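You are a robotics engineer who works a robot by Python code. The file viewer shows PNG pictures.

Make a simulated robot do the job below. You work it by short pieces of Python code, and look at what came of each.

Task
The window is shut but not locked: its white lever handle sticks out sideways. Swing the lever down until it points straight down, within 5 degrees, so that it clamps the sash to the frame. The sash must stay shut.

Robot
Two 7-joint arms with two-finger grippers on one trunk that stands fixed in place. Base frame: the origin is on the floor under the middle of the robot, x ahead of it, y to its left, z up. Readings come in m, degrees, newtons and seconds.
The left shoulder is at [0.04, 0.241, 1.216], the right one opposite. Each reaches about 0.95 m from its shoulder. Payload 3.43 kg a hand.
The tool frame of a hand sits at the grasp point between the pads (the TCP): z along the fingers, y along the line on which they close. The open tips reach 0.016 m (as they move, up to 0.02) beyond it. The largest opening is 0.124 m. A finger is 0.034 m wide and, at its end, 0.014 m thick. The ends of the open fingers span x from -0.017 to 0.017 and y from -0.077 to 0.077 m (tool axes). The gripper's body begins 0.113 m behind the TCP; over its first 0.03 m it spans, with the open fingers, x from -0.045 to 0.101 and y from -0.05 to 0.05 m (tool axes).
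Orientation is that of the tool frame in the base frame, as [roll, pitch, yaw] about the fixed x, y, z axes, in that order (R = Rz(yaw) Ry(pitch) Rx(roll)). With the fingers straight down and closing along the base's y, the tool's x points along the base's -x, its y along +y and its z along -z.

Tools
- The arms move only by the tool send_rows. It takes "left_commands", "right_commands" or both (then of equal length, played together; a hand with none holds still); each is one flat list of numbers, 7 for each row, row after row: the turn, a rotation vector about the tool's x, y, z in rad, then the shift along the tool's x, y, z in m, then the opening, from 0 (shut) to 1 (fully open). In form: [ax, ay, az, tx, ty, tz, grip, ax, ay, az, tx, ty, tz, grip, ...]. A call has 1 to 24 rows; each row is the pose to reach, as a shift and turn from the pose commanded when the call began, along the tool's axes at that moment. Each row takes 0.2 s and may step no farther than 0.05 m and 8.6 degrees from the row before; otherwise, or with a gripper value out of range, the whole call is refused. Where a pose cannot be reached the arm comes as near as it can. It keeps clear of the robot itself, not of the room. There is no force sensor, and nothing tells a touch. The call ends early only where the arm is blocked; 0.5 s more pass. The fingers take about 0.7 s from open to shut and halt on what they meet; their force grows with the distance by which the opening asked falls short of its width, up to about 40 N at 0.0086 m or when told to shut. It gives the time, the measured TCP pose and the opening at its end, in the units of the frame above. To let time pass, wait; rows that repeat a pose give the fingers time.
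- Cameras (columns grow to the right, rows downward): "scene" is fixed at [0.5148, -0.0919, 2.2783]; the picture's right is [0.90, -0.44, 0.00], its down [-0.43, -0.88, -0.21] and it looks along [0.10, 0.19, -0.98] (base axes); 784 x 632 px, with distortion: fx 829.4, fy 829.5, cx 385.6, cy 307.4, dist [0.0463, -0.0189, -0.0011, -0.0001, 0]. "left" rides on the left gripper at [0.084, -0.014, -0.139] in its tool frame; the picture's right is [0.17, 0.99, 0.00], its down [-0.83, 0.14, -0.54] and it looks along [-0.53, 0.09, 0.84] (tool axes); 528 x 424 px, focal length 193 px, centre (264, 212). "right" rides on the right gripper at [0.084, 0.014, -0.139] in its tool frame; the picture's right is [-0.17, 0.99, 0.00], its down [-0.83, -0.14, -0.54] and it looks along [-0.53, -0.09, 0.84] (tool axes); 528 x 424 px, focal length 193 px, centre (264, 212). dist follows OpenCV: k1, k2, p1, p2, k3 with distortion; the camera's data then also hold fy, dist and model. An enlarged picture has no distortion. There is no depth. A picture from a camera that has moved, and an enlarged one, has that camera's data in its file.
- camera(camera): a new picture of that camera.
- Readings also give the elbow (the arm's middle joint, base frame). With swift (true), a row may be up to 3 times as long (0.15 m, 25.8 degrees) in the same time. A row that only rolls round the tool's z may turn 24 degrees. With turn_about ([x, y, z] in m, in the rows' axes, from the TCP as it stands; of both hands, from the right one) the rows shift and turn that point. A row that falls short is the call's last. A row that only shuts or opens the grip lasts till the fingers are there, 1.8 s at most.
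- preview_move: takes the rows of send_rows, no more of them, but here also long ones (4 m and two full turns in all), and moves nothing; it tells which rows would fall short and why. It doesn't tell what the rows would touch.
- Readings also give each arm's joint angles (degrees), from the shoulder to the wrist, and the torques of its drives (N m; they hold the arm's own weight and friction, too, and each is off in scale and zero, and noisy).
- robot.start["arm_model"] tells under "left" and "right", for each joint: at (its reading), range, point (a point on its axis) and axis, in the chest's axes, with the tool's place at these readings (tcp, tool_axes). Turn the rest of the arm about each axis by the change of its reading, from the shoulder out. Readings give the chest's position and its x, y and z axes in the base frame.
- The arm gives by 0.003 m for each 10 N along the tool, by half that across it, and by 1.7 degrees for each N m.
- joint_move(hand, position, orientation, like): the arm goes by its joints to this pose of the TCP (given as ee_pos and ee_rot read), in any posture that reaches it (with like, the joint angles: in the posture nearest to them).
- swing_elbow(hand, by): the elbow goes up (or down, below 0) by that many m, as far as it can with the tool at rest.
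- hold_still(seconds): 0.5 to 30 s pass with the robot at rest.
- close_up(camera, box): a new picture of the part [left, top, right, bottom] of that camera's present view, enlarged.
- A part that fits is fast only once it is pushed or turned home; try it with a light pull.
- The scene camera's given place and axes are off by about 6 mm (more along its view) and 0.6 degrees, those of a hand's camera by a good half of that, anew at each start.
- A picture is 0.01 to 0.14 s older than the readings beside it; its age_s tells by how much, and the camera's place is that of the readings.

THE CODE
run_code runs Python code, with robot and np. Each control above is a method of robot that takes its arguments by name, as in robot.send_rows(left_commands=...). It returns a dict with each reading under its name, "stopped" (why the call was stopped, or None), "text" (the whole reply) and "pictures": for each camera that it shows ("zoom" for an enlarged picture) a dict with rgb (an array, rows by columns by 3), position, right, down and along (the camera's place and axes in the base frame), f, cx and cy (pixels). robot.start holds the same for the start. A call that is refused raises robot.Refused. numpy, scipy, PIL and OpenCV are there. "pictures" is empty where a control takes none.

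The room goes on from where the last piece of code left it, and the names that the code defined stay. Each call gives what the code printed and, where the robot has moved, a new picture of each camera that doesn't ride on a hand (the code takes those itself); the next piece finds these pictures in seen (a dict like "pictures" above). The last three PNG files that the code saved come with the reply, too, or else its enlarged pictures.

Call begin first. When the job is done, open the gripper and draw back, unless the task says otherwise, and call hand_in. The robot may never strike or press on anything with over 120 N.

Request:
begin()

```text
The code runs in /workdir/runs/start0.
time: 0.0
left_ee_pos: [0.3228, 0.2413, 1.4525]
left_ee_rot: [-180.0, 0.0, 180.0]
left_finger_gap: 0.1238
left_joint angles: [-6.7, 146.7, 51.3, 84.8, -93.9, 154.2, 156.2]
left_joint torques: [6.98, 5.45, 4.57, -6.38, 0.06, 0.06, -0.07]
left_elbow: [0.0986, 0.4212, 1.5322]
right_ee_pos: [0.4255, -0.1435, 1.3092]
right_ee_rot: [180.0, 0.0, -180.0]
right_finger_gap: 0.1239
right_joint angles: [135.8, 33.4, -96.1, 94.2, -99.7, 134.2, -165.3]
right_joint torques: [16.23, -1.86, 7.06, -5.75, -0.19, 0.15, -0.04]
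right_elbow: [0.2674, -0.4168, 1.4434]
chest position: [0.0001, 0.0006, 1.2168]
chest axes: [[1.0, 0.0, 0.0], [0.0, 1.0, 0.0], [0.0, 0.0, 1.0]]
at 0 s; pictures: scene
```

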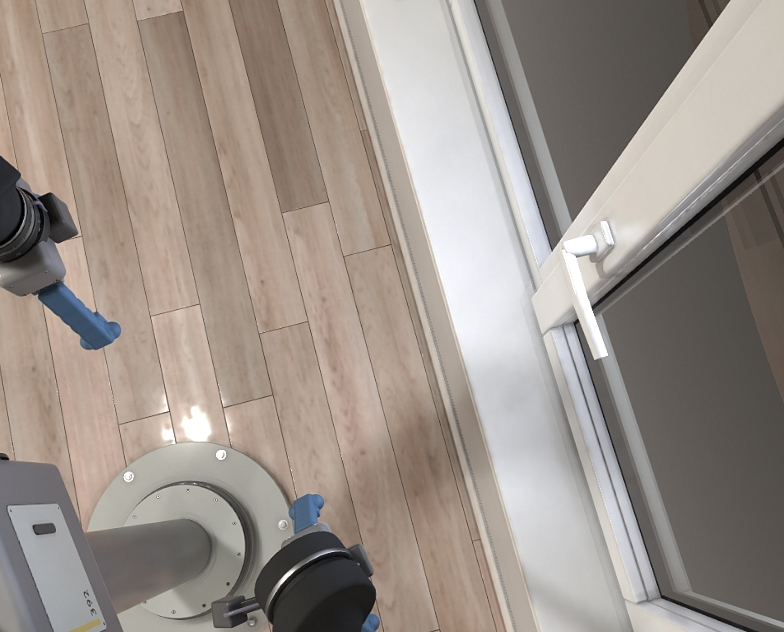

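```python
import numpy as np, json
from PIL import Image
print(robot.start.keys())
print(robot.start['arm_model'])
for k,v in robot.start['pictures'].items():
    print(k,{a:b for a,b in v.items() if a!='rgb'})
L=robot.camera(camera='left'); R=robot.camera(camera='right')
for n,r in (('left',L),('right',R)):
    p=r['pictures'][n]; print({a:b for a,b in p.items() if a!='rgb'})
    Image.fromarray(p['rgb']).save(n+'.png')
Z=robot.close_up(camera='scene',box=[520,190,680,380])
p=Z['pictures']['zoom'];print({a:b for a,b in p.items() if a!='rgb'})
Image.fromarray(p['rgb']).save('z.png')
```

```text
dict_keys(['stopped', 'text', 'time', 'left_ee_pos', 'left_ee_rot', 'left_finger_gap', 'left_joint angles', 'left_joint torques', 'left_elbow', 'right_ee_pos', 'right_ee_rot', 'right_finger_gap', 'right_joint angles', 'right_joint torques', 'right_elbow', 'chest position', 'chest axes', 'pictures', 'arm_model'])
{'left': {'at': [-6.74, 146.67, 51.29, 84.85, -93.9, 154.17, 156.19], 'range': [[-66.0, 170.0], [-23.0, 147.0], [-147.0, 147.0], [2.0, 144.0], [-164.0, 164.0], [-164.0, 164.0], [-172.0, 172.0]], 'point': [[0.04, 0.1683, 0.0], [0.04, 0.2412, 0.0], [0.0508, 0.3016, 0.0912], [0.0969, 0.4221, 0.3149], [0.1702, 0.3772, 0.3851], [0.3235, 0.2414, 0.4813], [0.3235, 0.2413, 0.4263]], 'axis': [[0.0, -1.0, 0.0], [0.9931, 0.0, -0.1174], [-0.0981, -0.5494, -0.8298], [0.7346, 0.5225, -0.4328], [-0.6774, 0.6001, -0.4255], [-0.3498, 0.7927, 0.4993], [-0.0002, 0.001, 1.0]], 'slides': [False, False, False, False, False, False, False], 'tcp': [0.3235, 0.2411, 0.2363], 'tool_axes': [[-1.0, -0.0002, -0.0002], [-0.0002, 1.0, -0.001], [0.0002, -0.001, -1.0]]}, 'right': {'at': [135.81, 33.37, -96.14, 94.17, -99.66, 134.21, -165.31], 'range': [[-66.0, 170.0], [-23.0, 147.0], [-147.0, 147.0], [2.0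, 144.0], [-164.0, 164.0], [-164.0, 164.0], [-172.0, 172.0]], 'point': [[0.04, -0.1684, 0.0], [0.04, -0.2413, 0.0], [0.104, -0.3017, 0.0658], [0.2675, -0.4168, 0.2293], [0.3308, -0.3396, 0.2777], [0.4246, -0.1431, 0.3395], [0.4246, -0.1431, 0.2845]], 'axis': [[0.0, -1.0, 0.0], [0.717, 0.0, -0.697], [0.5821, -0.55, 0.5988], [-0.6719, 0.0894, 0.7352], [0.4143, 0.8682, 0.2731], [-0.2192, 0.8379, -0.4998], [0.0, 0.0004, -1.0]], 'slides': [False, False, False, False, False, False, False], 'tcp': [0.4246, -0.143, 0.0945], 'tool_axes': [[-1.0, 0.0005, 0.0], [0.0005, 1.0, 0.0004], [0.0, 0.0004, -1.0]]}}
scene {'position': array([ 0.5148, -0.0919,  2.2783]), 'right': array([ 0.8965, -0.443 ,  0.    ]), 'down': array([-0.4327, -0.8756, -0.2149]), 'along': array([ 0.0952,  0.1927, -0.9766]), 'f': 829.4, 'cx': 385.6, 'cy': 307.4, 'fy': 829.5, 'dist': array([ 0.0463, -0.0189, -0.0011, -0.0001,  0.    ]), 'model': 'radial', 'age_s': 0.094}
right {'position': array([ 0.3417, -0.1288,  1.4479]), 'right': array([1.647e-01, 9.864e-01, 9.000e-04]), 'down': array([ 0.8301, -0.1392,  0.5399]), 'along': array([ 0.5326, -0.0881, -0.8418]), 'f': 192.6, 'cx': 264.0, 'cy': 212.0, 'age_s': 0.032}
left {'position': array([0.2383, 0.2272, 1.5919]), 'right': array([-0.1655,  0.9862, -0.0013]), 'down': array([0.8303, 0.1401, 0.5394]), 'along': array([ 0.5322,  0.0881, -0.842 ]), 'f': 192.6, 'cx': 264.0, 'cy': 212.0, 'age_s': 0.045}
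{'position': array([0.2383, 0.2272, 1.5919]), 'right': array([-0.1655,  0.9862, -0.0013]), 'down': array([0.8303, 0.1401, 0.5394]), 'along': array([ 0.5322,  0.0881, -0.842 ]), 'f': 192.6, 'cx': 264.0, 'cy': 212.0, 'age_s': 0.045}
{'position': array([ 0.3417, -0.1288,  1.4479]), 'right': array([1.647e-01, 9.864e-01, 9.000e-04]), 'down': array([ 0.8301, -0.1392,  0.5399]), 'along': array([ 0.5326, -0.0881, -0.8418]), 'f': 192.6, 'cx': 264.0, 'cy': 212.0, 'age_s': 0.032}
{'position': array([ 0.5148, -0.0919,  2.2783]), 'right': array([ 0.8965, -0.443 ,  0.    ]), 'down': array([-0.4327, -0.8756, -0.2149]), 'along': array([ 0.0952,  0.1927, -0.9766]), 'f': 2783.3, 'cx': -324.5, 'cy': 392.6, 'age_s': 0.094}
at 0 s; pictures: left.png, right.png, z.png
```

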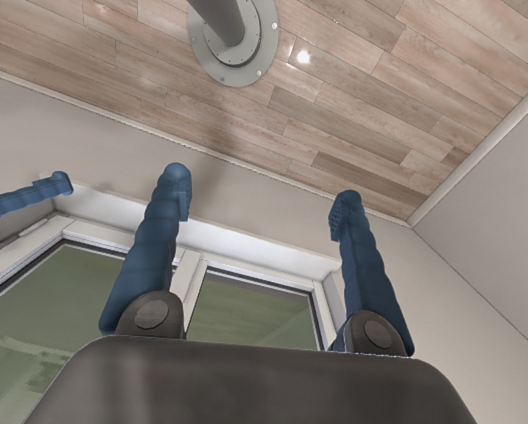

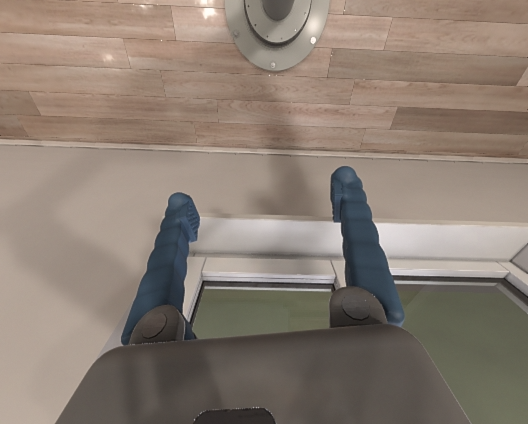

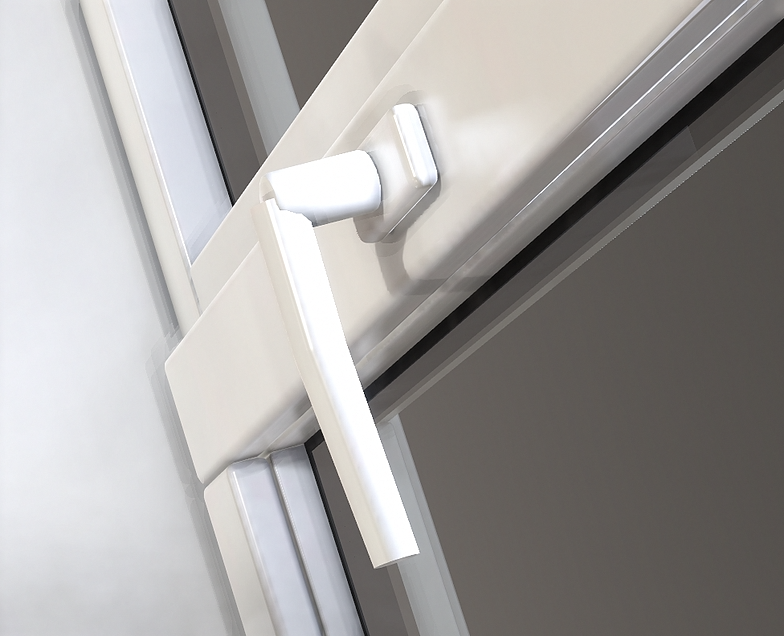

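```python
import cv2
from scipy.spatial.transform import Rotation as Rot
np.set_printoptions(precision=4,suppress=True)
def ray(p,u,v):
    if 'dist' in p and p.get('dist') is not None:
        K=np.array([[p['f'],0,p['cx']],[0,p.get('fy',p['f']),p['cy']],[0,0,1]])
        x,y=cv2.undistortPoints(np.array([[[u,v]]],float),K,np.array(p['dist']))[0,0]
    else:
        x,y=(u-p['cx'])/p['f'],(v-p['cy'])/p['f']
    d=p['along']+x*p['right']+y*p['down']
    return np.array(p['position']),d/np.linalg.norm(d)
def atz(p,u,v,z):
    o,d=ray(p,u,v); return o+d*(z-o[2])/d[2]
def proj(p,X):
    d=np.array(X)-p['position']; z=d@p['along']
    return np.array([p['cx']+p['f']*(d@p['right'])/z,p['cy']+p['f']*(d@p['down'])/z])
S=robot.start['pictures']['scene']; Z0=Z['pictures']['zoom']
for uv in [(327,0),(499,632)]: print('floor',atz(S,*uv,0))
for z in (0.8,0.9,1.0):
    print(z,[atz(S,*uv,z) for uv in [(361,0),(535,632),(452,0),(533,292),(625,600)]])
for z in (1.2,1.3,1.4,1.5,1.6):
    a=atz(Z0,285,195,z);b=atz(Z0,397,561,z);c=atz(Z0,375,180,z)
    print(z,a,b,c,np.linalg.norm(a-b))
```

```text
floor [1.0009 1.2938 0.    ]
floor [ 0.6194 -0.5391  0.    ]
0.8 [array([0.8903, 0.7776, 0.8   ]), array([ 0.6366, -0.4084,  0.8   ]), array([1.0512, 0.698 , 0.8   ]), array([0.9135, 0.1061, 0.8   ]), array([ 0.7965, -0.4304,  0.8   ])]
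0.9 [array([0.8649, 0.7188, 0.9   ]), array([ 0.6284, -0.387 ,  0.9   ]), array([1.0149, 0.6446, 0.9   ]), array([0.8865, 0.0927, 0.9   ]), array([ 0.7774, -0.4075,  0.9   ])]
1.0 [array([0.8395, 0.66  , 1.    ]), array([ 0.6201, -0.3656,  1.    ]), array([0.9786, 0.5911, 1.    ]), array([0.8595, 0.0793, 1.    ]), array([ 0.7584, -0.3846,  1.    ])]
1.2 [0.8762 0.0852 1.2   ] [ 0.8432 -0.0648  1.2   ] [0.9119 0.0746 1.2   ] 0.15353136841434095
1.3 [0.8427 0.0687 1.3   ] [ 0.8128 -0.0673  1.3   ] [0.875  0.0591 1.3   ] 0.13929308886186567
1.4 [0.8092 0.0523 1.4   ] [ 0.7823 -0.0698  1.4   ] [0.8382 0.0437 1.4   ] 0.12505480930939045
1.5 [0.7757 0.0359 1.5   ] [ 0.7519 -0.0723  1.5   ] [0.8014 0.0283 1.5   ] 0.11081652975691512
1.6 [0.7422 0.0195 1.6   ] [ 0.7214 -0.0748  1.6   ] [0.7646 0.0128 1.6   ] 0.09657825020443986
at 0 s; pictures: none, as the robot has not moved
```

```python
def Rof(rpy): return Rot.from_euler('xyz',rpy,degrees=True).as_matrix()
def rpy(R): return Rot.from_matrix(R).as_euler('xyz',degrees=True)
last=robot.start
cmd={h:(np.array(last[h+'_ee_pos']),Rof(last[h+'_ee_rot'])) for h in('left','right')}
def row(h,P,R,g):
    P0,R0=cmd[h]
    return list(Rot.from_matrix(R0.T@R).as_rotvec())+list(R0.T@(np.array(P)-P0))+[g]
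def frame(z,x):
    z=np.array(z,float);z/=np.linalg.norm(z);x=np.array(x,float);x-=z*(x@z);x/=np.linalg.norm(x)
    return np.column_stack([x,np.cross(z,x),z])
a=np.radians(-11.8); n=np.array([np.cos(a),np.sin(a),0]); t=np.array([-n[1],n[0],0]); up=np.array([0,0,1.])
for name,xs in (('A',(t,up)),('B',(-t,-up))):
    rows=row('left',[0.6,0.1,1.42],frame(n,xs[1]),1)+row('left',[0.6,0.05,1.42],frame(n,xs[0]),1)+row('left',[0.8,-0.02,1.4],frame(n,xs[0]),1)+row('left',[0.81,0.05,1.33],frame(n,xs[1]),1)
    r=robot.preview_move(left_commands=[float(x) for x in rows]); print(name,r['text'])
```

```text
A left hand would fall short: row 1, 2, 3, 4 (row 1: joint 2, 7 at its end (1 is at the shoulder); short by 0.287 m and 158.0 degrees; another posture of the arm reaches the last pose)
B left hand would fall short: row 1, 2, 3, 4 (row 1: joint 2, 5, 7 at its end (1 is at the shoulder); short by 0.156 m and 45.0 degrees; another posture of the arm reaches the last pose)
at 0 s; pictures: scene
```

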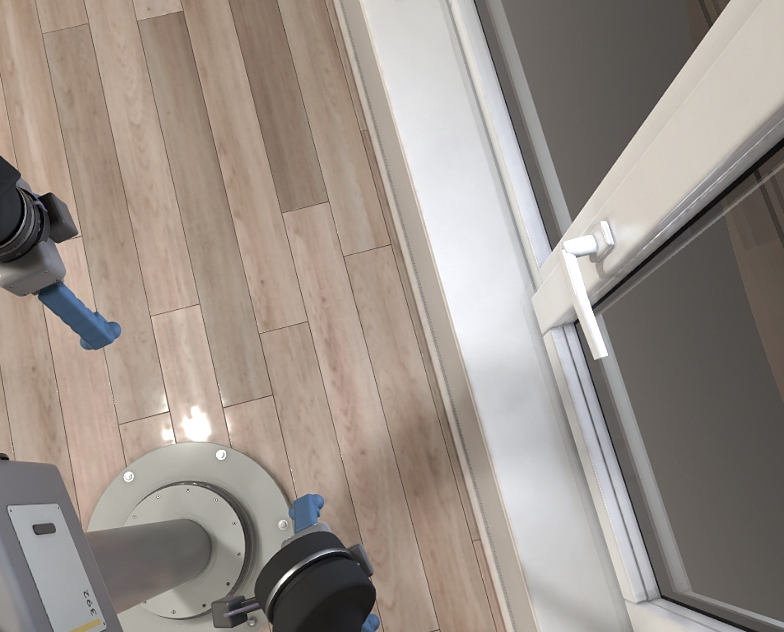

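```python
from scipy.optimize import least_squares
AM=robot.start['arm_model']; chest=np.array(robot.start['chest position'])
def fk(h,q,pts=False):
    m=AM[h]; R=np.eye(3); p=np.zeros(3); P=[]
    for i in range(7):
        pt=np.array(m['point'][i]); ax=np.array(m['axis'][i]); ax=ax/np.linalg.norm(ax)
        P.append(R@pt+p+chest)
        Ri=Rot.from_rotvec(ax*np.radians(q[i]-m['at'][i])).as_matrix()
        p=p+R@(pt-Ri@pt); R=R@Ri
    T=R@np.array(m['tcp'])+p+chest; RT=R@np.array(m['tool_axes']).T
    return (T,RT,np.array(P)) if pts else (T,RT)
def ik(h,P,R,q0,w=0.0005):
    rg=np.array(AM[h]['range']); q0=np.clip(q0,rg[:,0]+1,rg[:,1]-1)
    def f(q):
        T,RT=fk(h,q); return np.r_[(T-P)*10,Rot.from_matrix(R.T@RT).as_rotvec()*3,(q-q0)*w]
    s=least_squares(f,q0,bounds=(rg[:,0],rg[:,1]),max_nfev=60)
    return s.x,np.linalg.norm(s.fun[:6])
rng=np.random.default_rng(0)
for h in('left','right'):
  rg=np.array(AM[h]['range'])
  for name,xs in (('A',(t,up)),('B',(-t,-up))):
    out=[]
    for k in range(14):
        q,e=ik(h,np.array([0.8,-0.02,1.4]),frame(n,xs[0]),rng.uniform(rg[:,0],rg[:,1])*0.6+0.4*rg.mean(1))
        if e>0.02: continue
        q2,e2=ik(h,np.array([0.81,0.05,1.33]),frame(n,xs[1]),q)
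        mg=min(np.minimum(q-rg[:,0],rg[:,1]-q).min(),np.minimum(q2-rg[:,0],rg[:,1]-q2).min())
        out.append((mg,q,q2,e2))
    out.sort(key=lambda x:-x[0])
    for o in out[:5]: print(h,name,round(o[0]),o[1].round(),o[2].round(),round(o[3],3),fk(h,o[1],True)[2][3].round(2))
```

```text
left A 33 [ 91.  10. -60.  76.  32. -68. -17.] [107.  25. -97.  84.  31. -55. -78.] 0.001 [0.41 0.28 1.24]
left A 20 [ 78.  -3. -33.  76.  21. -71. -40.] [  87.   22.  -67.   84.   29.  -61. -101.] 0.001 [0.4  0.21 1.16]
left A 9 [ 73. -14. -17.  76.  12. -70. -55.] [  77.   17.  -51.   84.   27.  -64. -115.] 0.001 [0.39 0.15 1.14]
left A 1 [ 120.   13. -107.   76.   44.  -53.   16.] [ 136.    7. -146.   84.   25.  -42.  -28.] 0.0 [0.36 0.3  1.39]
left A 0 [ 71. -23.  -4.  76.   5. -68. -67.] [  71.   10.  -38.   84.   24.  -65. -127.] 0.001 [0.37 0.1  1.13]
left B 19 [ 77.  -4. -31.  76.  20. -71. 139.] [ 86.  22. -65.  84.  29. -61.  77.] 0.001 [0.4  0.2  1.16]
left B 9 [ 72. -14. -17.  76.  12. -70. 125.] [ 77.  17. -50.  84.  26. -64.  65.] 0.001 [0.39 0.14 1.14]
left B 0 [ 71. -23.  -4.  76.   5. -68. 113.] [ 71.  10. -38.  84.  24. -65.  53.] 0.001 [0.37 0.1  1.13]
left B 0 [ 71. -23.  -4.  76.   5. -68. 113.] [ 71.  10. -38.  84.  24. -65.  53.] 0.001 [0.37 0.1  1.13]
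left B 0 [ 71. -23.  -4.  76.   5. -68. 113.] [ 71.  10. -38.  84.  24. -65.  53.] 0.001 [0.37 0.1  1.13]
right A 0 [ 100.    5.  -74.   68.   35.  -93. -172.] [ 84. -10. -56.  59.   8. -89. -91.] 0.001 [ 0.4  -0.24  1.29]
right A 0 [ 74. -23. -13.  68. 117.  77. -83.] [ 72. -23. -26.  59. 115.  76.  24.] 0.001 [ 0.37 -0.09  1.15]
right A 0 [ 130.   -0. -126.   68. -155.   74.   -9.] [ 119.   -9. -121.   59. -164.   79.   80.] 0.001 [ 0.33 -0.21  1.44]
right A 0 [ 131.   -2. -129.   68. -153.   72.   -7.] [ 119.   -9. -121.   59. -164.   79.   80.] 0.001 [ 0.33 -0.21  1.44]
right A 0 [ 74. -23. -13.  68. -20. -77. 140.] [ 58. -23.   1.  76.   1. -40. 172.] 1.569 [ 0.37 -0.09  1.15]
right B 18 [114.   6. -97.  68.  50. -88.  21.] [ 95.  -5. -77.  59.  28. -91. 103.] 0.001 [ 0.38 -0.25  1.36]
right B 17 [111.   6. -93.  68.  48. -89.  19.] [ 93.  -6. -73.  59.  24. -91. 101.] 0.001 [ 0.38 -0.25  1.35]
right B 17 [110.   6. -90.  68.  46. -90.  17.] [ 91.  -6. -70.  59.  22. -91.  99.] 0.001 [ 0.39 -0.25  1.34]
right B 7 [ 90.  -0. -55.  68.  21. -93.  -5.] [ 77. -16. -40.  59.  -8. -83.  77.] 0.001 [ 0.41 -0.21  1.23]
right B 1 [ 82.  -7. -40.  68.   7. -90. -17.] [ 73. -22. -27.  59. -21. -77.  68.] 0.001 [ 0.4  -0.18  1.19]
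at 0 s; pictures: none, as the robot has not moved
```

```python
q0=np.array(robot.start['left_joint angles'])
for P in ([0.52,0.2,1.42],[0.55,0.25,1.45],[0.58,0.2,1.42]):
  for xx in (t,up):
    q,e=ik('left',np.array(P),frame(n,xx),np.array([85,35,-70,110,30,-60,-50.]))
    print(P,xx,q.round(),round(e,3))
    path=np.array([fk('left',q0+(q-q0)*s)[0] for s in np.linspace(0,1,9)])
    print(path.T.round(2))
```

```text
[0.52, 0.2, 1.42] [0.2045 0.9789 0.    ] [102.  61. -58. 137.  70. -90.   3.] 0.001
[[0.32 0.34 0.36 0.38 0.4  0.43 0.49 0.53 0.52]
 [0.24 0.3  0.31 0.31 0.34 0.37 0.36 0.28 0.2 ]
 [1.45 1.45 1.47 1.53 1.59 1.61 1.58 1.5  1.42]]
[0.52, 0.2, 1.42] [0. 0. 1.] [110.  63. -67. 137.  69. -86. -85.] 0.001
[[0.32 0.34 0.36 0.38 0.39 0.43 0.49 0.53 0.52]
 [0.24 0.3  0.32 0.32 0.35 0.37 0.35 0.28 0.2 ]
 [1.45 1.45 1.47 1.52 1.58 1.6  1.57 1.51 1.42]]
[0.55, 0.25, 1.45] [0.2045 0.9789 0.    ] [101.  65. -56. 128.  72. -79. -11.] 0.001
[[0.32 0.34 0.36 0.37 0.38 0.42 0.48 0.54 0.55]
 [0.24 0.3  0.31 0.32 0.36 0.41 0.41 0.34 0.25]
 [1.45 1.46 1.48 1.54 1.6  1.63 1.6  1.54 1.45]]
[0.55, 0.25, 1.45] [0. 0. 1.] [108.  67. -63. 128.  71. -76. -99.] 0.001
[[0.32 0.33 0.35 0.37 0.38 0.42 0.48 0.54 0.55]
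 [0.24 0.3  0.32 0.33 0.37 0.41 0.4  0.34 0.25]
 [1.45 1.46 1.48 1.54 1.6  1.62 1.6  1.54 1.45]]
[0.58, 0.2, 1.42] [0.2045 0.9789 0.    ] [ 95.  56. -56. 128.  63. -84.  -5.] 0.001
[[0.32 0.35 0.37 0.4  0.42 0.47 0.53 0.58 0.58]
 [0.24 0.3  0.33 0.34 0.37 0.4  0.39 0.3  0.2 ]
 [1.45 1.45 1.47 1.52 1.58 1.59 1.56 1.5  1.42]]
[0.58, 0.2, 1.42] [0. 0. 1.] [107.  59. -70. 128.  61. -78. -90.] 0.001
[[0.32 0.34 0.37 0.39 0.42 0.47 0.53 0.58 0.58]
 [0.24 0.31 0.34 0.35 0.38 0.4  0.37 0.29 0.2 ]
 [1.45 1.46 1.47 1.51 1.56 1.58 1.56 1.5  1.42]]
at 0 s; pictures: none, as the robot has not moved
```

```python
def show(r):
    print({k:r[k] for k in r if k not in('text','pictures','chest position','chest axes')})
def jm(h,P,R,like=None):
    global last
    kw=dict(hand=h,position=[float(x) for x in P],orientation=[float(x) for x in rpy(R)])
    if like is not None: kw['like']=[float(x) for x in like]
    r=robot.joint_move(**kw); last=r; cmd[h]=(np.array(P,float),R); return r
def pic(c,name=None):
    p=robot.camera(camera=c)['pictures'][c]
    if name: Image.fromarray(p['rgb']).save(name+'.png')
    return p
def zoom(c,box,name=None):
    p=robot.close_up(camera=c,box=[int(b) for b in box])['pictures']['zoom']
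    if name: Image.fromarray(p['rgb']).save(name+'.png')
    return p
r=jm('left',[0.57,0.2,1.43],frame(n,t),[97,57,-57,129,65,-84,-5]); print(r['text'])
L1=pic('left','l1')
```

```text
time: 4.7
left_ee_pos: [0.5703, 0.1993, 1.4308]
left_ee_rot: [90.1, -0.1, 78.1]
left_finger_gap: 0.1238
left_joint angles: [-0.1, 146.2, 21.3, 128.4, 30.8, -38.8, 50.3]
left_joint torques: [7.99, 5.64, 5.17, -7.73, -0.44, -0.86, -0.08]
left_elbow: [0.0703, 0.4343, 1.5245]
right_ee_pos: [0.4254, -0.1437, 1.3092]
right_ee_rot: [180.0, 0.0, -180.0]
right_finger_gap: 0.1239
right_joint angles: [135.8, 33.4, -96.1, 94.2, -99.7, 134.2, -165.3]
right_joint torques: [16.35, -2.37, 6.57, -5.66, -0.04, 0.22, -0.15]
right_elbow: [0.2674, -0.4168, 1.4434]
chest position: [0.0, 0.0005, 1.2168]
chest axes: [[1.0, 0.0, 0.0001], [0.0, 1.0, 0.0001], [-0.0001, -0.0001, 1.0]]
at 5 s; pictures: scene, l1.png
```

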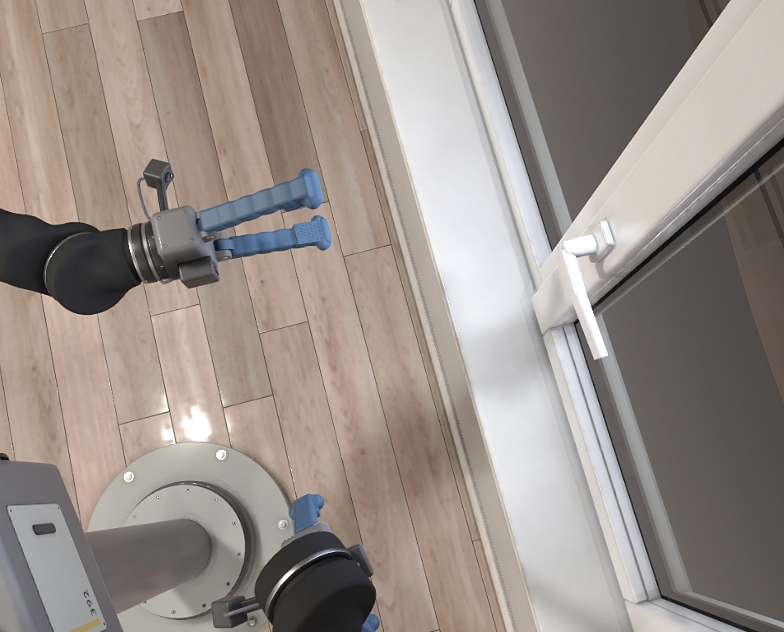

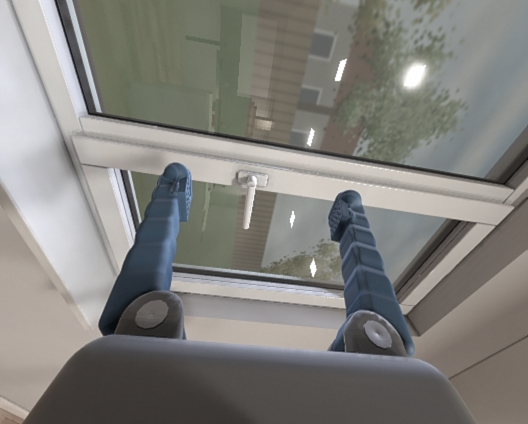

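```python
Z1=zoom('left',[205,155,300,235],'z1')
r=robot.swing_elbow(hand='left',by=-0.2); print(r['text']); last=r
```

```text
time: 7.2
left_ee_pos: [0.5702, 0.1991, 1.4301]
left_ee_rot: [90.2, 0.0, 78.4]
left_finger_gap: 0.1238
left_joint angles: [-58.1, 119.4, 95.4, 128.4, 62.7, -73.7, 3.3]
left_joint torques: [11.4, 4.65, 8.15, -4.09, -1.1, 0.0, -0.06]
left_elbow: [0.2123, 0.5432, 1.3284]
right_ee_pos: [0.4255, -0.1435, 1.3092]
right_ee_rot: [180.0, 0.0, -180.0]
right_finger_gap: 0.1239
right_joint angles: [135.8, 33.4, -96.1, 94.2, -99.7, 134.2, -165.3]
right_joint torques: [15.69, -1.47, 6.77, -5.47, -0.13, 0.21, -0.01]
right_elbow: [0.2674, -0.4168, 1.4434]
chest position: [0.0002, 0.0006, 1.2168]
chest axes: [[1.0, 0.0, 0.0], [0.0, 1.0, 0.0], [0.0, 0.0, 1.0]]
at 7 s; pictures: scene, z1.png
```

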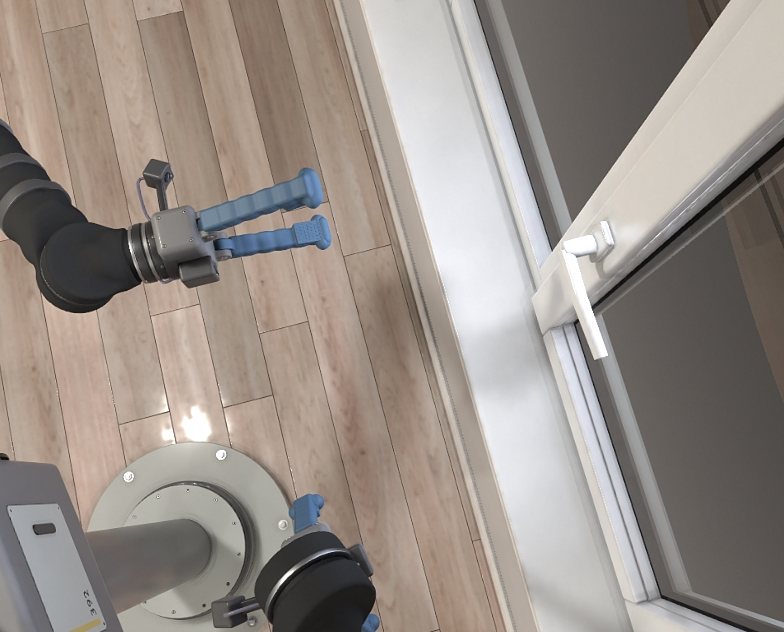

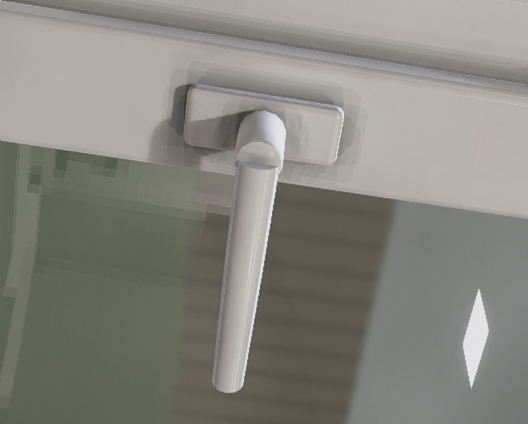

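```python
def tri(obs):
    A=np.zeros((3,3));b=np.zeros(3);rs=[]
    for p,u,v in obs:
        o,d=ray(p,u,v);M=np.eye(3)-np.outer(d,d);A+=M;b+=M@o;rs.append((o,M))
    X=np.linalg.solve(A,b);return X,[round(float(np.linalg.norm(M@(X-o))),4) for o,M in rs]
tip=tri([(Z0,396,561),(Z1,228,385)]);hub=tri([(Z0,268,200),(Z1,258,158)])
print(tip,hub)
print('rosette top corners',tri([(Z0,394,107),(Z1,343,108)]),tri([(Z0,421,186),(Z1,335,165)]))
G=hub[0]-t*0.07
rows=row('left',G-n*0.1,frame(n,t),1)+row('left',G,frame(n,t),1)
for th in (30,60,90):
    Rr=Rot.from_rotvec(n*np.radians(th)).as_matrix()
    rows+=row('left',hub[0]+Rr@(G-hub[0]),Rr@frame(n,t),1)
    print(hub[0]+Rr@(G-hub[0]))
print(robot.preview_move(left_commands=[float(x) for x in rows])['text'])
```

```text
(array([ 0.7756, -0.0706,  1.4196]), [0.0006, 0.0006]) (array([0.7974, 0.0503, 1.4182]), [0.0, 0.0])
rosette top corners (array([0.8364, 0.0544, 1.4523]), [0.0009, 0.0009]) (array([0.8305, 0.0278, 1.4536]), [0.0004, 0.0004])
[ 0.785  -0.0091  1.3832]
[0.7902 0.016  1.3576]
[0.7974 0.0503 1.3482]
left hand would fall short: row 1, 2, 3, 4, 5 (row 1: joint 2 at its end (1 is at the shoulder); short by 0.055 m and 0.0 degrees; another posture of the arm reaches the last pose)
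at 7 s; pictures: scene
```

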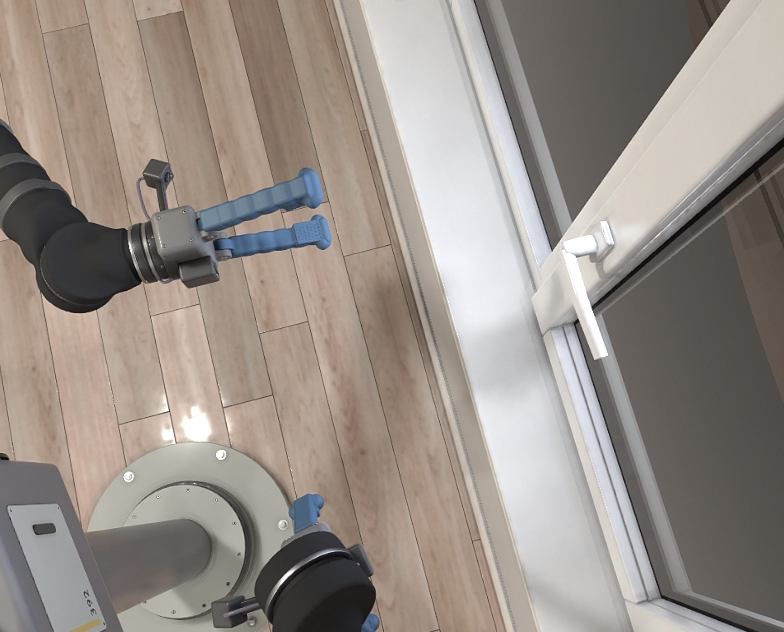

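```python
q0=np.array(last['left_joint angles'])
def dev(path):
    a,b=path[0],path[-1];d=b-a;s=np.clip(((path-a)@d)/(d@d+1e-9),0,1)
    return np.linalg.norm(path-(a+s[:,None]*d),axis=1).max()
for P in ([0.57,0.2,1.43],[0.55,0.35,1.35],[0.55,0.45,1.3],[0.6,0.3,1.35],[0.62,0.1,1.42],[0.55,0.3,1.25]):
  for ql in ([85,35,-70,110,30,-60,-20.],[50,50,-20,120,60,-90,-40]):
    q,e=ik('left',np.array(P),frame(n,t),np.array(ql,float))
    path=np.array([fk('left',q0+(q-q0)*s)[0] for s in np.linspace(0,1,21)])
    print(P,q.round(),round(e,3),'dev',dev(path).round(3),'minz',path[:,2].min().round(3),'gap',((hub[0]-path)@n).min().round(3))
```

```text
[0.57, 0.2, 1.43] [101.  57. -61. 129.  65. -83.  -3.] 0.001 dev 0.301 minz 1.381 gap 0.253
[0.57, 0.2, 1.43] [  74.   37.  -24.  129.   68. -108.  -16.] 0.001 dev 0.372 minz 1.333 gap 0.253
[0.55, 0.35, 1.35] [ 91.  89. -64. 133.  56. -46. -19.] 0.001 dev 0.099 minz 1.35 gap 0.253
[0.55, 0.35, 1.35] [ 38.  53.   9. 133.  74. -82. -41.] 0.0 dev 0.161 minz 1.339 gap 0.253
[0.55, 0.45, 1.3] [ 23.  45.  30. 124.  84. -79. -66.] 0.001 dev 0.141 minz 1.297 gap 0.253
[0.55, 0.45, 1.3] [ 26.  41.  30. 124.  85. -84. -66.] 0.001 dev 0.156 minz 1.295 gap 0.253
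[0.6, 0.3, 1.35] [ 88.  75. -63. 128.  50. -55. -13.] 0.0 dev 0.179 minz 1.349 gap 0.244
[0.6, 0.3, 1.35] [ 50.  49.  -9. 128.  63. -81. -36.] 0.0 dev 0.241 minz 1.323 gap 0.244
[0.62, 0.1, 1.42] [ 98.  38. -62. 120.  56. -92.   3.] 0.001 dev 0.365 minz 1.318 gap 0.182
[0.62, 0.1, 1.42] [  74.   18.  -30.  120.   51. -109.  -19.] 0.001 dev 0.445 minz 1.254 gap 0.176
[0.55, 0.3, 1.25] [ 79.  86. -71. 141.  25. -51.   6.] 0.001 dev 0.153 minz 1.25 gap 0.253
[0.55, 0.3, 1.25] [ 22.  44.   6. 141.  55. -75. -42.] 0.001 dev 0.205 minz 1.241 gap 0.253
at 7 s; pictures: none, as the robot has not moved
```

```python
r=jm('left',[0.55,0.35,1.35],frame(n,t),[38,53,9,133,74,-82,-41]); print(r['text'])
L2=pic('left','l2')
rows=row('left',G-n*0.1,frame(n,t),1)+row('left',G,frame(n,t),1)
for th in (30,60,90):
    Rr=Rot.from_rotvec(n*np.radians(th)).as_matrix()
    rows+=row('left',hub[0]+Rr@(G-hub[0]),Rr@frame(n,t),1)
print(robot.preview_move(left_commands=[float(x) for x in rows])['text'])
```

```text
time: 10.7
left_ee_pos: [0.5496, 0.3493, 1.3497]
left_ee_rot: [90.1, 0.0, 77.9]
left_finger_gap: 0.1238
left_joint angles: [16.9, 114.9, -4.2, 132.2, 21.7, -28.8, 21.2]
left_joint torques: [6.29, 11.86, 8.34, -4.45, -0.5, -0.35, -0.13]
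left_elbow: [0.0257, 0.5738, 1.3691]
right_ee_pos: [0.4255, -0.1435, 1.3092]
right_ee_rot: [180.0, 0.0, -180.0]
right_finger_gap: 0.1239
right_joint angles: [135.8, 33.4, -96.1, 94.2, -99.7, 134.2, -165.3]
right_joint torques: [16.51, -2.7, 6.69, -5.82, -0.16, 0.18, -0.06]
right_elbow: [0.2674, -0.4168, 1.4434]
chest position: [0.0001, 0.0007, 1.2168]
chest axes: [[1.0, 0.0, 0.0], [0.0, 1.0, 0.0], [0.0, 0.0, 1.0]]
left hand would fall short: row 1, 2, 3, 4, 5 (row 1: joint 2 at its end (1 is at the shoulder); short by 0.054 m and 0.0 degrees; another posture of the arm reaches the last pose)
at 11 s; pictures: scene, l2.png
```

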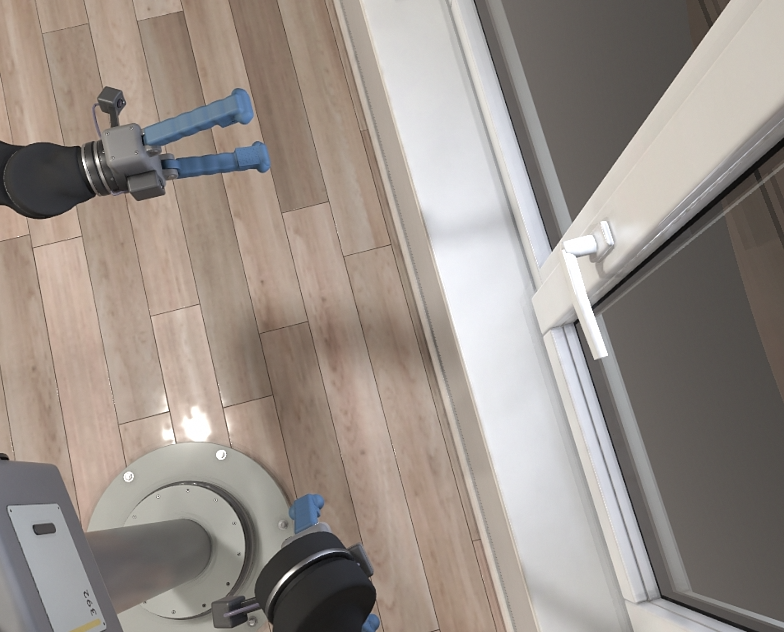

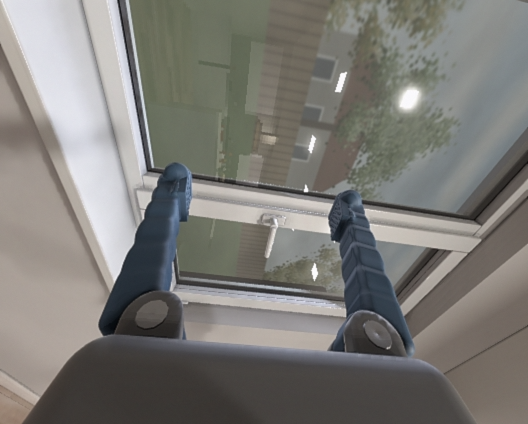

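```python
r=robot.swing_elbow(hand='left',by=-0.3); last=r; print(r['left_joint angles'],r['left_elbow'],r['left_ee_pos'],r['stopped'])
print(robot.preview_move(left_commands=[float(x) for x in rows])['text'])
```

```text
[-41.3, 91.4, 67.6, 132.2, 55.7, -45.0, -18.9] [0.0751, 0.606, 1.2352] [0.5493, 0.3492, 1.3499] None
left hand would fall short: row 1, 2, 3, 4, 5 (row 1: joint 2 at its end (1 is at the shoulder); short by 0.054 m and 0.0 degrees; another posture of the arm reaches the last pose)
at 13 s; pictures: scene
```

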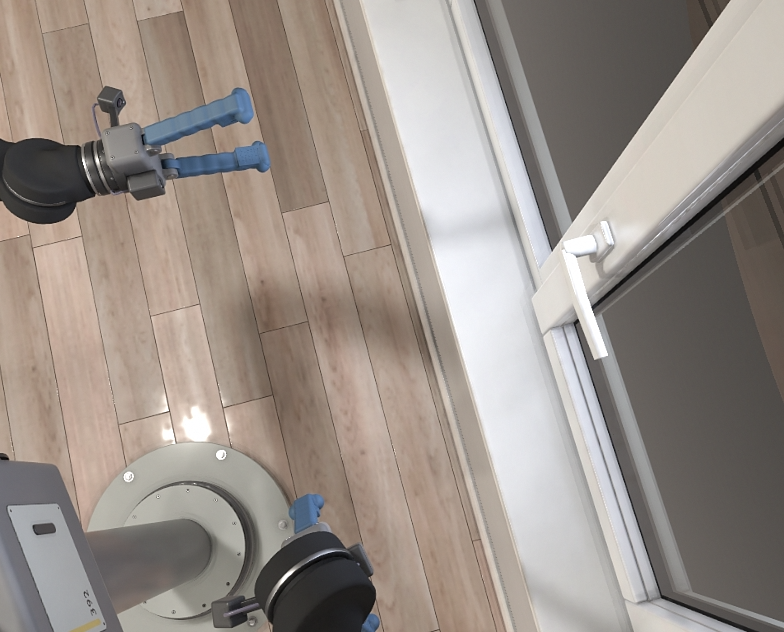

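```python
r=robot.swing_elbow(hand='left',by=-0.15); last=r; print(r['left_joint angles'],r['left_elbow'],r['left_ee_pos'],r['stopped'])
print(robot.preview_move(left_commands=[float(x) for x in rows])['text'])
```

```text
[-41.5, 91.3, 67.7, 132.2, 55.6, -44.9, -18.9] [0.0751, 0.606, 1.2352] [0.5494, 0.3491, 1.3498] None
left hand would fall short: row 1, 2, 3, 4, 5 (row 1: joint 2 at its end (1 is at the shoulder); short by 0.054 m and 0.0 degrees; another posture of the arm reaches the last pose)
at 14 s; pictures: scene
```

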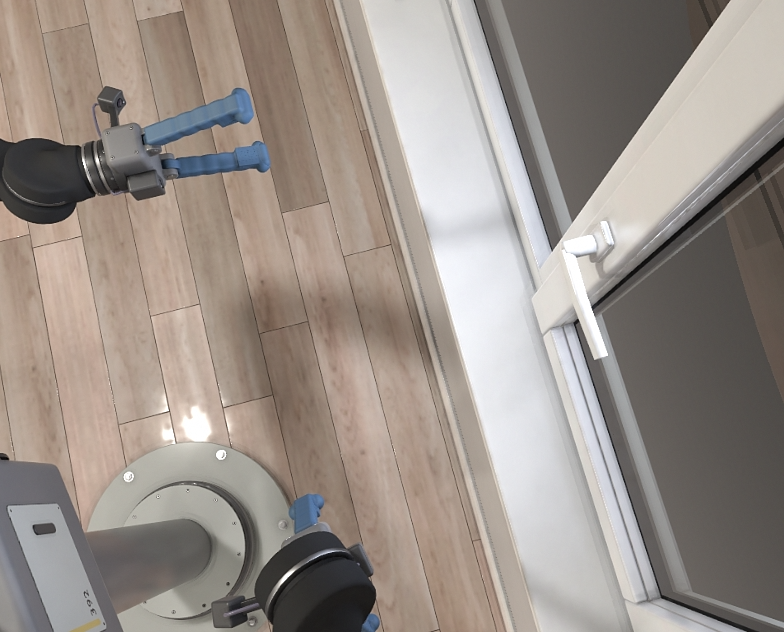

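```python
RA=frame(n,t)
for P in ([0.53,0.38,1.2],[0.55,0.35,1.25],[0.5,0.4,1.15],[0.55,0.45,1.2]):
    rr=row('left',P,RA,1)+row('left',[0.6,0.2,1.25],RA,1)+rows
    print(P,robot.preview_move(left_commands=[float(x) for x in rr])['text'])
```

```text
[0.53, 0.38, 1.2] every row is in reach
[0.55, 0.35, 1.25] every row is in reach
[0.5, 0.4, 1.15] every row is in reach
[0.55, 0.45, 1.2] every row is in reach
at 14 s; pictures: scene
```

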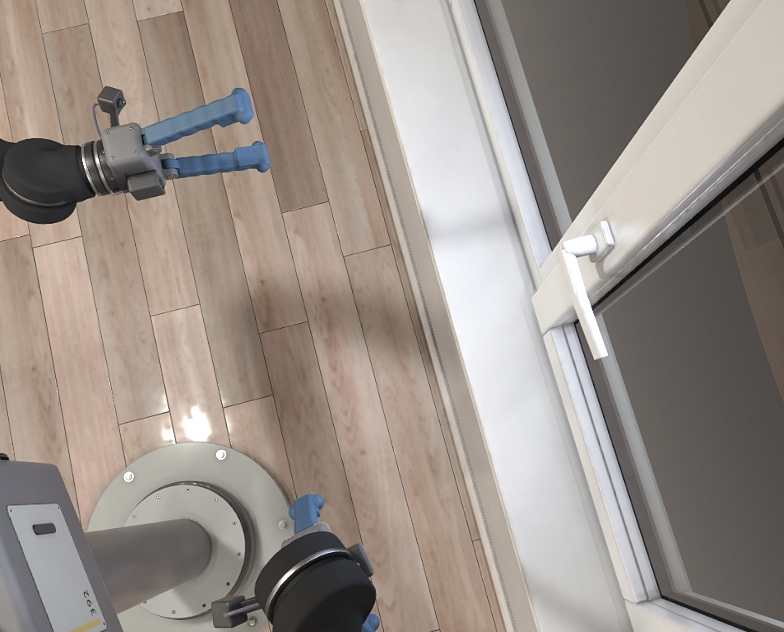

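```python
grip={'left':1.0,'right':1.0}
def go(h,P,R=None,g=None,step=0.035,astep=6.5,extra=0):
    global last
    P0,R0=cmd[h]; P=np.array(P,float); R=R0 if R is None else R; g=grip[h] if g is None else g
    rv=Rot.from_matrix(R0.T@R).as_rotvec()
    N=int(max(1,np.ceil(np.linalg.norm(P-P0)/step),np.ceil(np.degrees(np.linalg.norm(rv))/astep)))
    poses=[(P0+(P-P0)*k/N,R0@Rot.from_rotvec(rv*k/N).as_matrix()) for k in range(1,N+1)]+[(P,R)]*extra
    return play(h,poses,g)
def play(h,poses,g):
    global last
    for i in range(0,len(poses),24):
        ch=poses[i:i+24]; rr=[]
        for p_,r_ in ch: rr+=row(h,p_,r_,g)
        r=robot.send_rows(**{h+'_commands':[float(x) for x in rr]}); last=r; grip[h]=g
        cmd[h]=(np.array(ch[-1][0]),ch[-1][1])
        if r['stopped']:
            print('STOPPED',r['text']); cmd[h]=(np.array(r[h+'_ee_pos']),Rof(r[h+'_ee_rot'])); raise RuntimeError('stopped')
    print(h,r[h+'_ee_pos'],r[h+'_ee_rot'],'gap',r[h+'_finger_gap'],'err',np.array(r[h+'_ee_pos'])-cmd[h][0],'q',r[h+'_joint angles'],'tau',r[h+'_joint torques'])
    return r
go('left',[0.53,0.38,1.2]); go('left',[0.6,0.2,1.25])
for P in ([0.5,-0.33,1.33],[0.55,-0.3,1.33],[0.55,-0.25,1.3]):
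  for xx in (-up,):
    d=np.array([0.82,-0.02,1.4])-np.array(P)
    print(P,robot.preview_move(right_commands=[float(x) for x in row('right',P,frame(d,xx),1)])['text'])
```

```text
left [0.5302, 0.379, 1.1996] [90.0, 0.0, 78.0] gap 0.1238 err [ 0.0002 -0.001  -0.0004] q [-46.7, 76.4, 49.3, 137.4, 19.6, -30.3, -11.0] tau [4.59, 9.95, 9.19, 0.85, -0.39, 0.32, -0.13]
left [0.6022, 0.1974, 1.2506] [90.1, 0.1, 78.0] gap 0.1238 err [ 0.0022 -0.0026  0.0006] q [-48.4, 123.3, 49.0, 135.5, 20.2, -69.0, 40.3] tau [12.11, 5.96, 9.03, -2.71, -0.88, -0.69, -0.05]
[0.5, -0.33, 1.33] right hand would fall short: row 1 (row 1: joint 7 at its end (1 is at the shoulder); short by 0.052 m and 26.0 degrees; another posture of the arm reaches the last pose)
[0.55, -0.3, 1.33] right hand would fall short: row 1 (row 1: joint 7 at its end (1 is at the shoulder); short by 0.047 m and 25.0 degrees; another posture of the arm reaches the last pose)
[0.55, -0.25, 1.3] every row is in reach
at 17 s; pictures: scene
```

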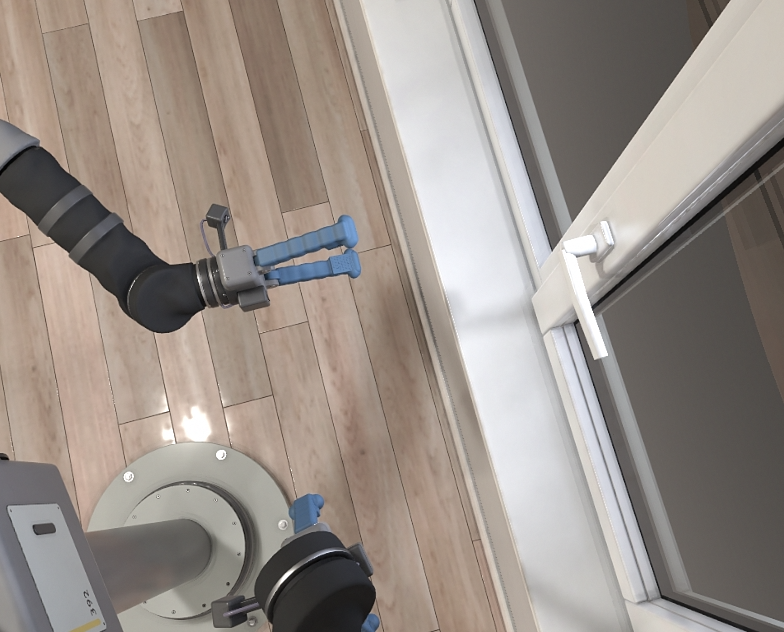

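```python
L3=pic('left','l3')
go('left',[0.53,0.38,1.18])
r=robot.swing_elbow(hand='left',by=-0.25); last=r; print(r['left_joint angles'],r['left_elbow'],r['left_ee_pos'],r['stopped'])
```

```text
left [0.5313, 0.3791, 1.1803] [90.1, -0.1, 77.9] gap 0.1238 err [ 0.0013 -0.0009  0.0003] q [-46.2, 75.7, 44.8, 137.1, 11.3, -29.0, -6.3] tau [4.53, 9.51, 9.17, 1.57, -0.4, 0.16, -0.12]
[6.9, 26.9, 29.4, 137.1, 71.6, -71.6, -74.9] [0.1046, 0.4208, 0.9023] [0.5298, 0.3784, 1.18] None
at 21 s; pictures: scene, l3.png
```

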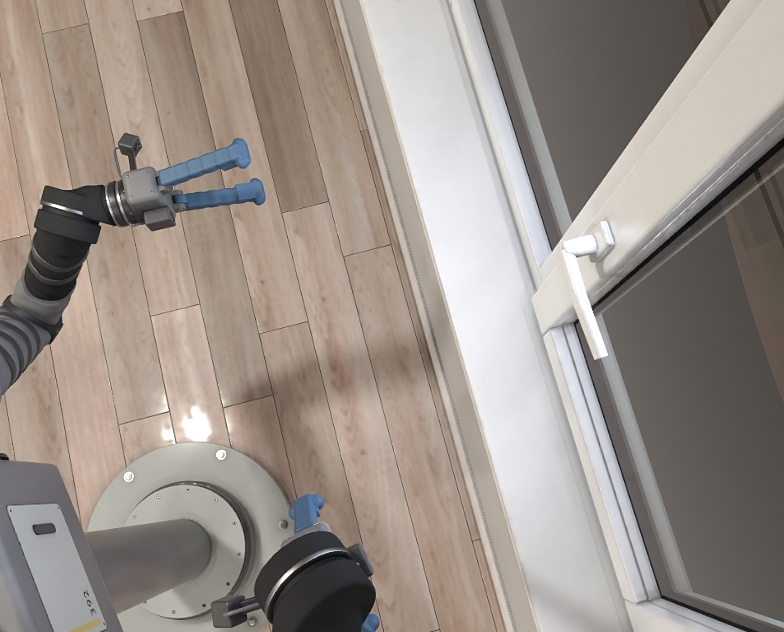

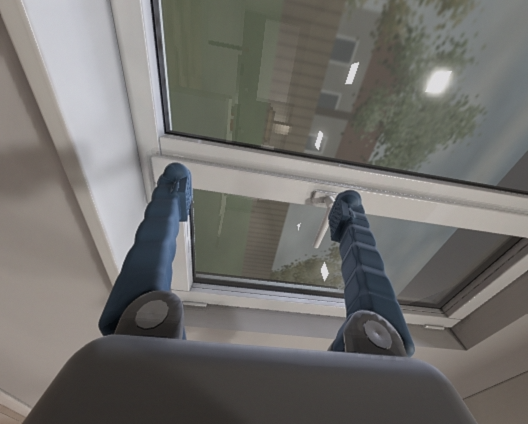

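```python
P=np.array([0.54,-0.26,1.3]); RR=frame(np.array([0.82,-0.06,1.4])-P,-up)
pv=robot.preview_move(right_commands=[float(x) for x in row('right',P,RR,1)])['text'];print(pv)
if 'every row' in pv: go('right',P,RR)
go('left',[0.62,0.2,1.3])
go('left',G-n*0.17+t*0.04)
L4=pic('left','l4');R4=pic('right','r4')
print(proj(L4,hub[0]),proj(L4,tip[0]),proj(R4,hub[0]),proj(R4,tip[0]))
```

```text
every row is in reach
right [0.5392, -0.2602, 1.3014] [0.3, 74.0, 35.8] gap 0.1239 err [-0.0008 -0.0002  0.0014] q [16.2, 74.1, -4.3, 131.6, -165.0, 10.0, -116.0] tau [9.67, 13.13, 8.63, 0.01, -0.41, -0.12, -0.08]
left [0.6212, 0.1999, 1.3006] [90.2, -0.1, 78.2] gap 0.1238 err [ 0.0012 -0.0001  0.0006] q [44.6, 15.0, -7.1, 130.3, 46.3, -96.7, -47.3] tau [15.85, 1.42, 2.89, 2.71, -0.31, 0.9, -0.14]
left [0.621, 0.0584, 1.4161] [90.1, 0.0, 78.1] gap 0.1238 err [-0.0038  0.0027 -0.0021] q [66.6, -3.9, -19.9, 117.1, 37.5, -113.5, -35.9] tau [18.01, -1.29, 3.02, 1.8, -0.37, 0.73, -0.13]
[268.0969 132.9623] [257.1709 201.2341] [303.5493 121.9538] [273.5629 145.8032]
at 30 s; pictures: scene, l4.png, r4.png
```

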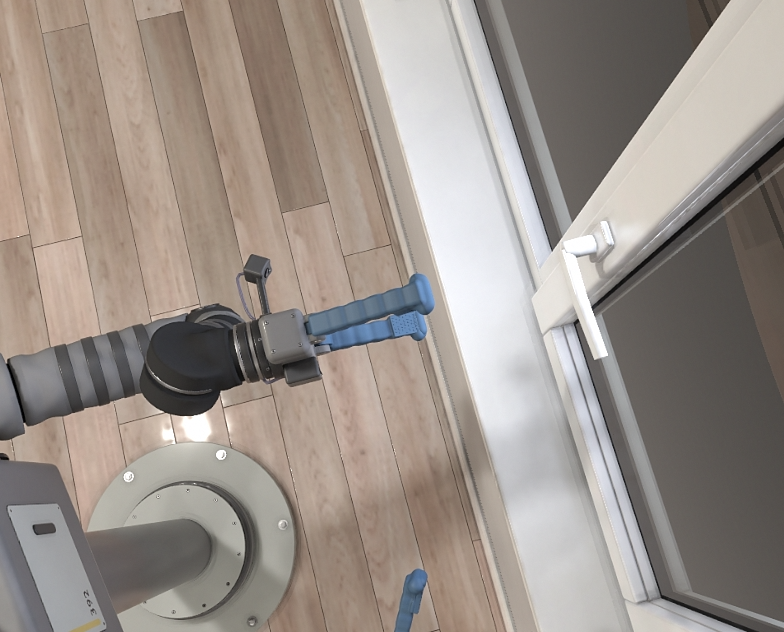

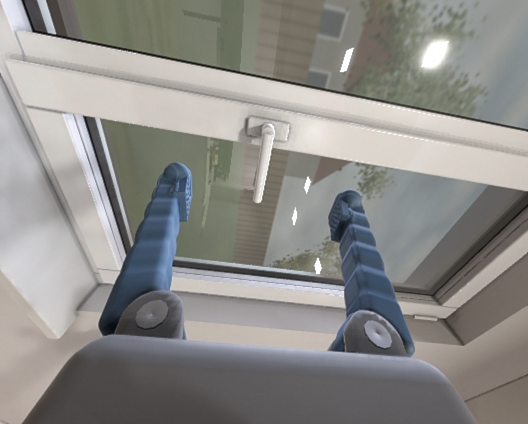

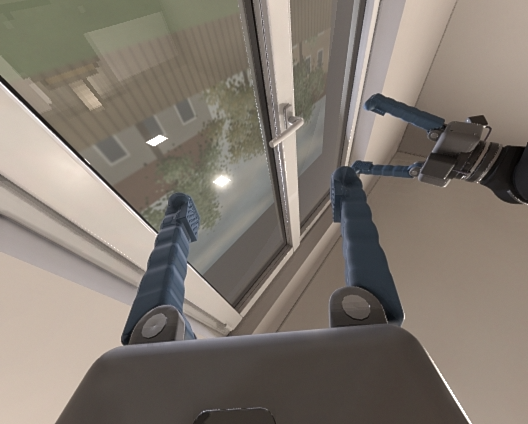

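```python
r=robot.swing_elbow(hand='left',by=0.12); last=r; print(r['left_joint angles'],r['left_elbow'],r['left_ee_pos'],r['left_ee_rot'],cmd['left'][0])
Z4=zoom('left',[205,108,330,208],'z4'); ZR4=zoom('right',[245,90,333,160],'zr4')
print(proj(Z4,hub[0]),proj(Z4,tip[0]),proj(ZR4,hub[0]),proj(ZR4,tip[0]))
```

```text
[87.1, 25.4, -50.2, 117.1, 52.8, -103.2, -2.9] [0.3822, 0.3777, 1.2171] [0.6211, 0.0584, 1.4163] [90.1, 0.0, 78.0] [0.6248 0.0557 1.4182]
[266.97   108.4975] [221.161  395.5395] [350.5614 194.0259] [170.7149 337.048 ]
at 32 s; pictures: scene, z4.png, zr4.png
```

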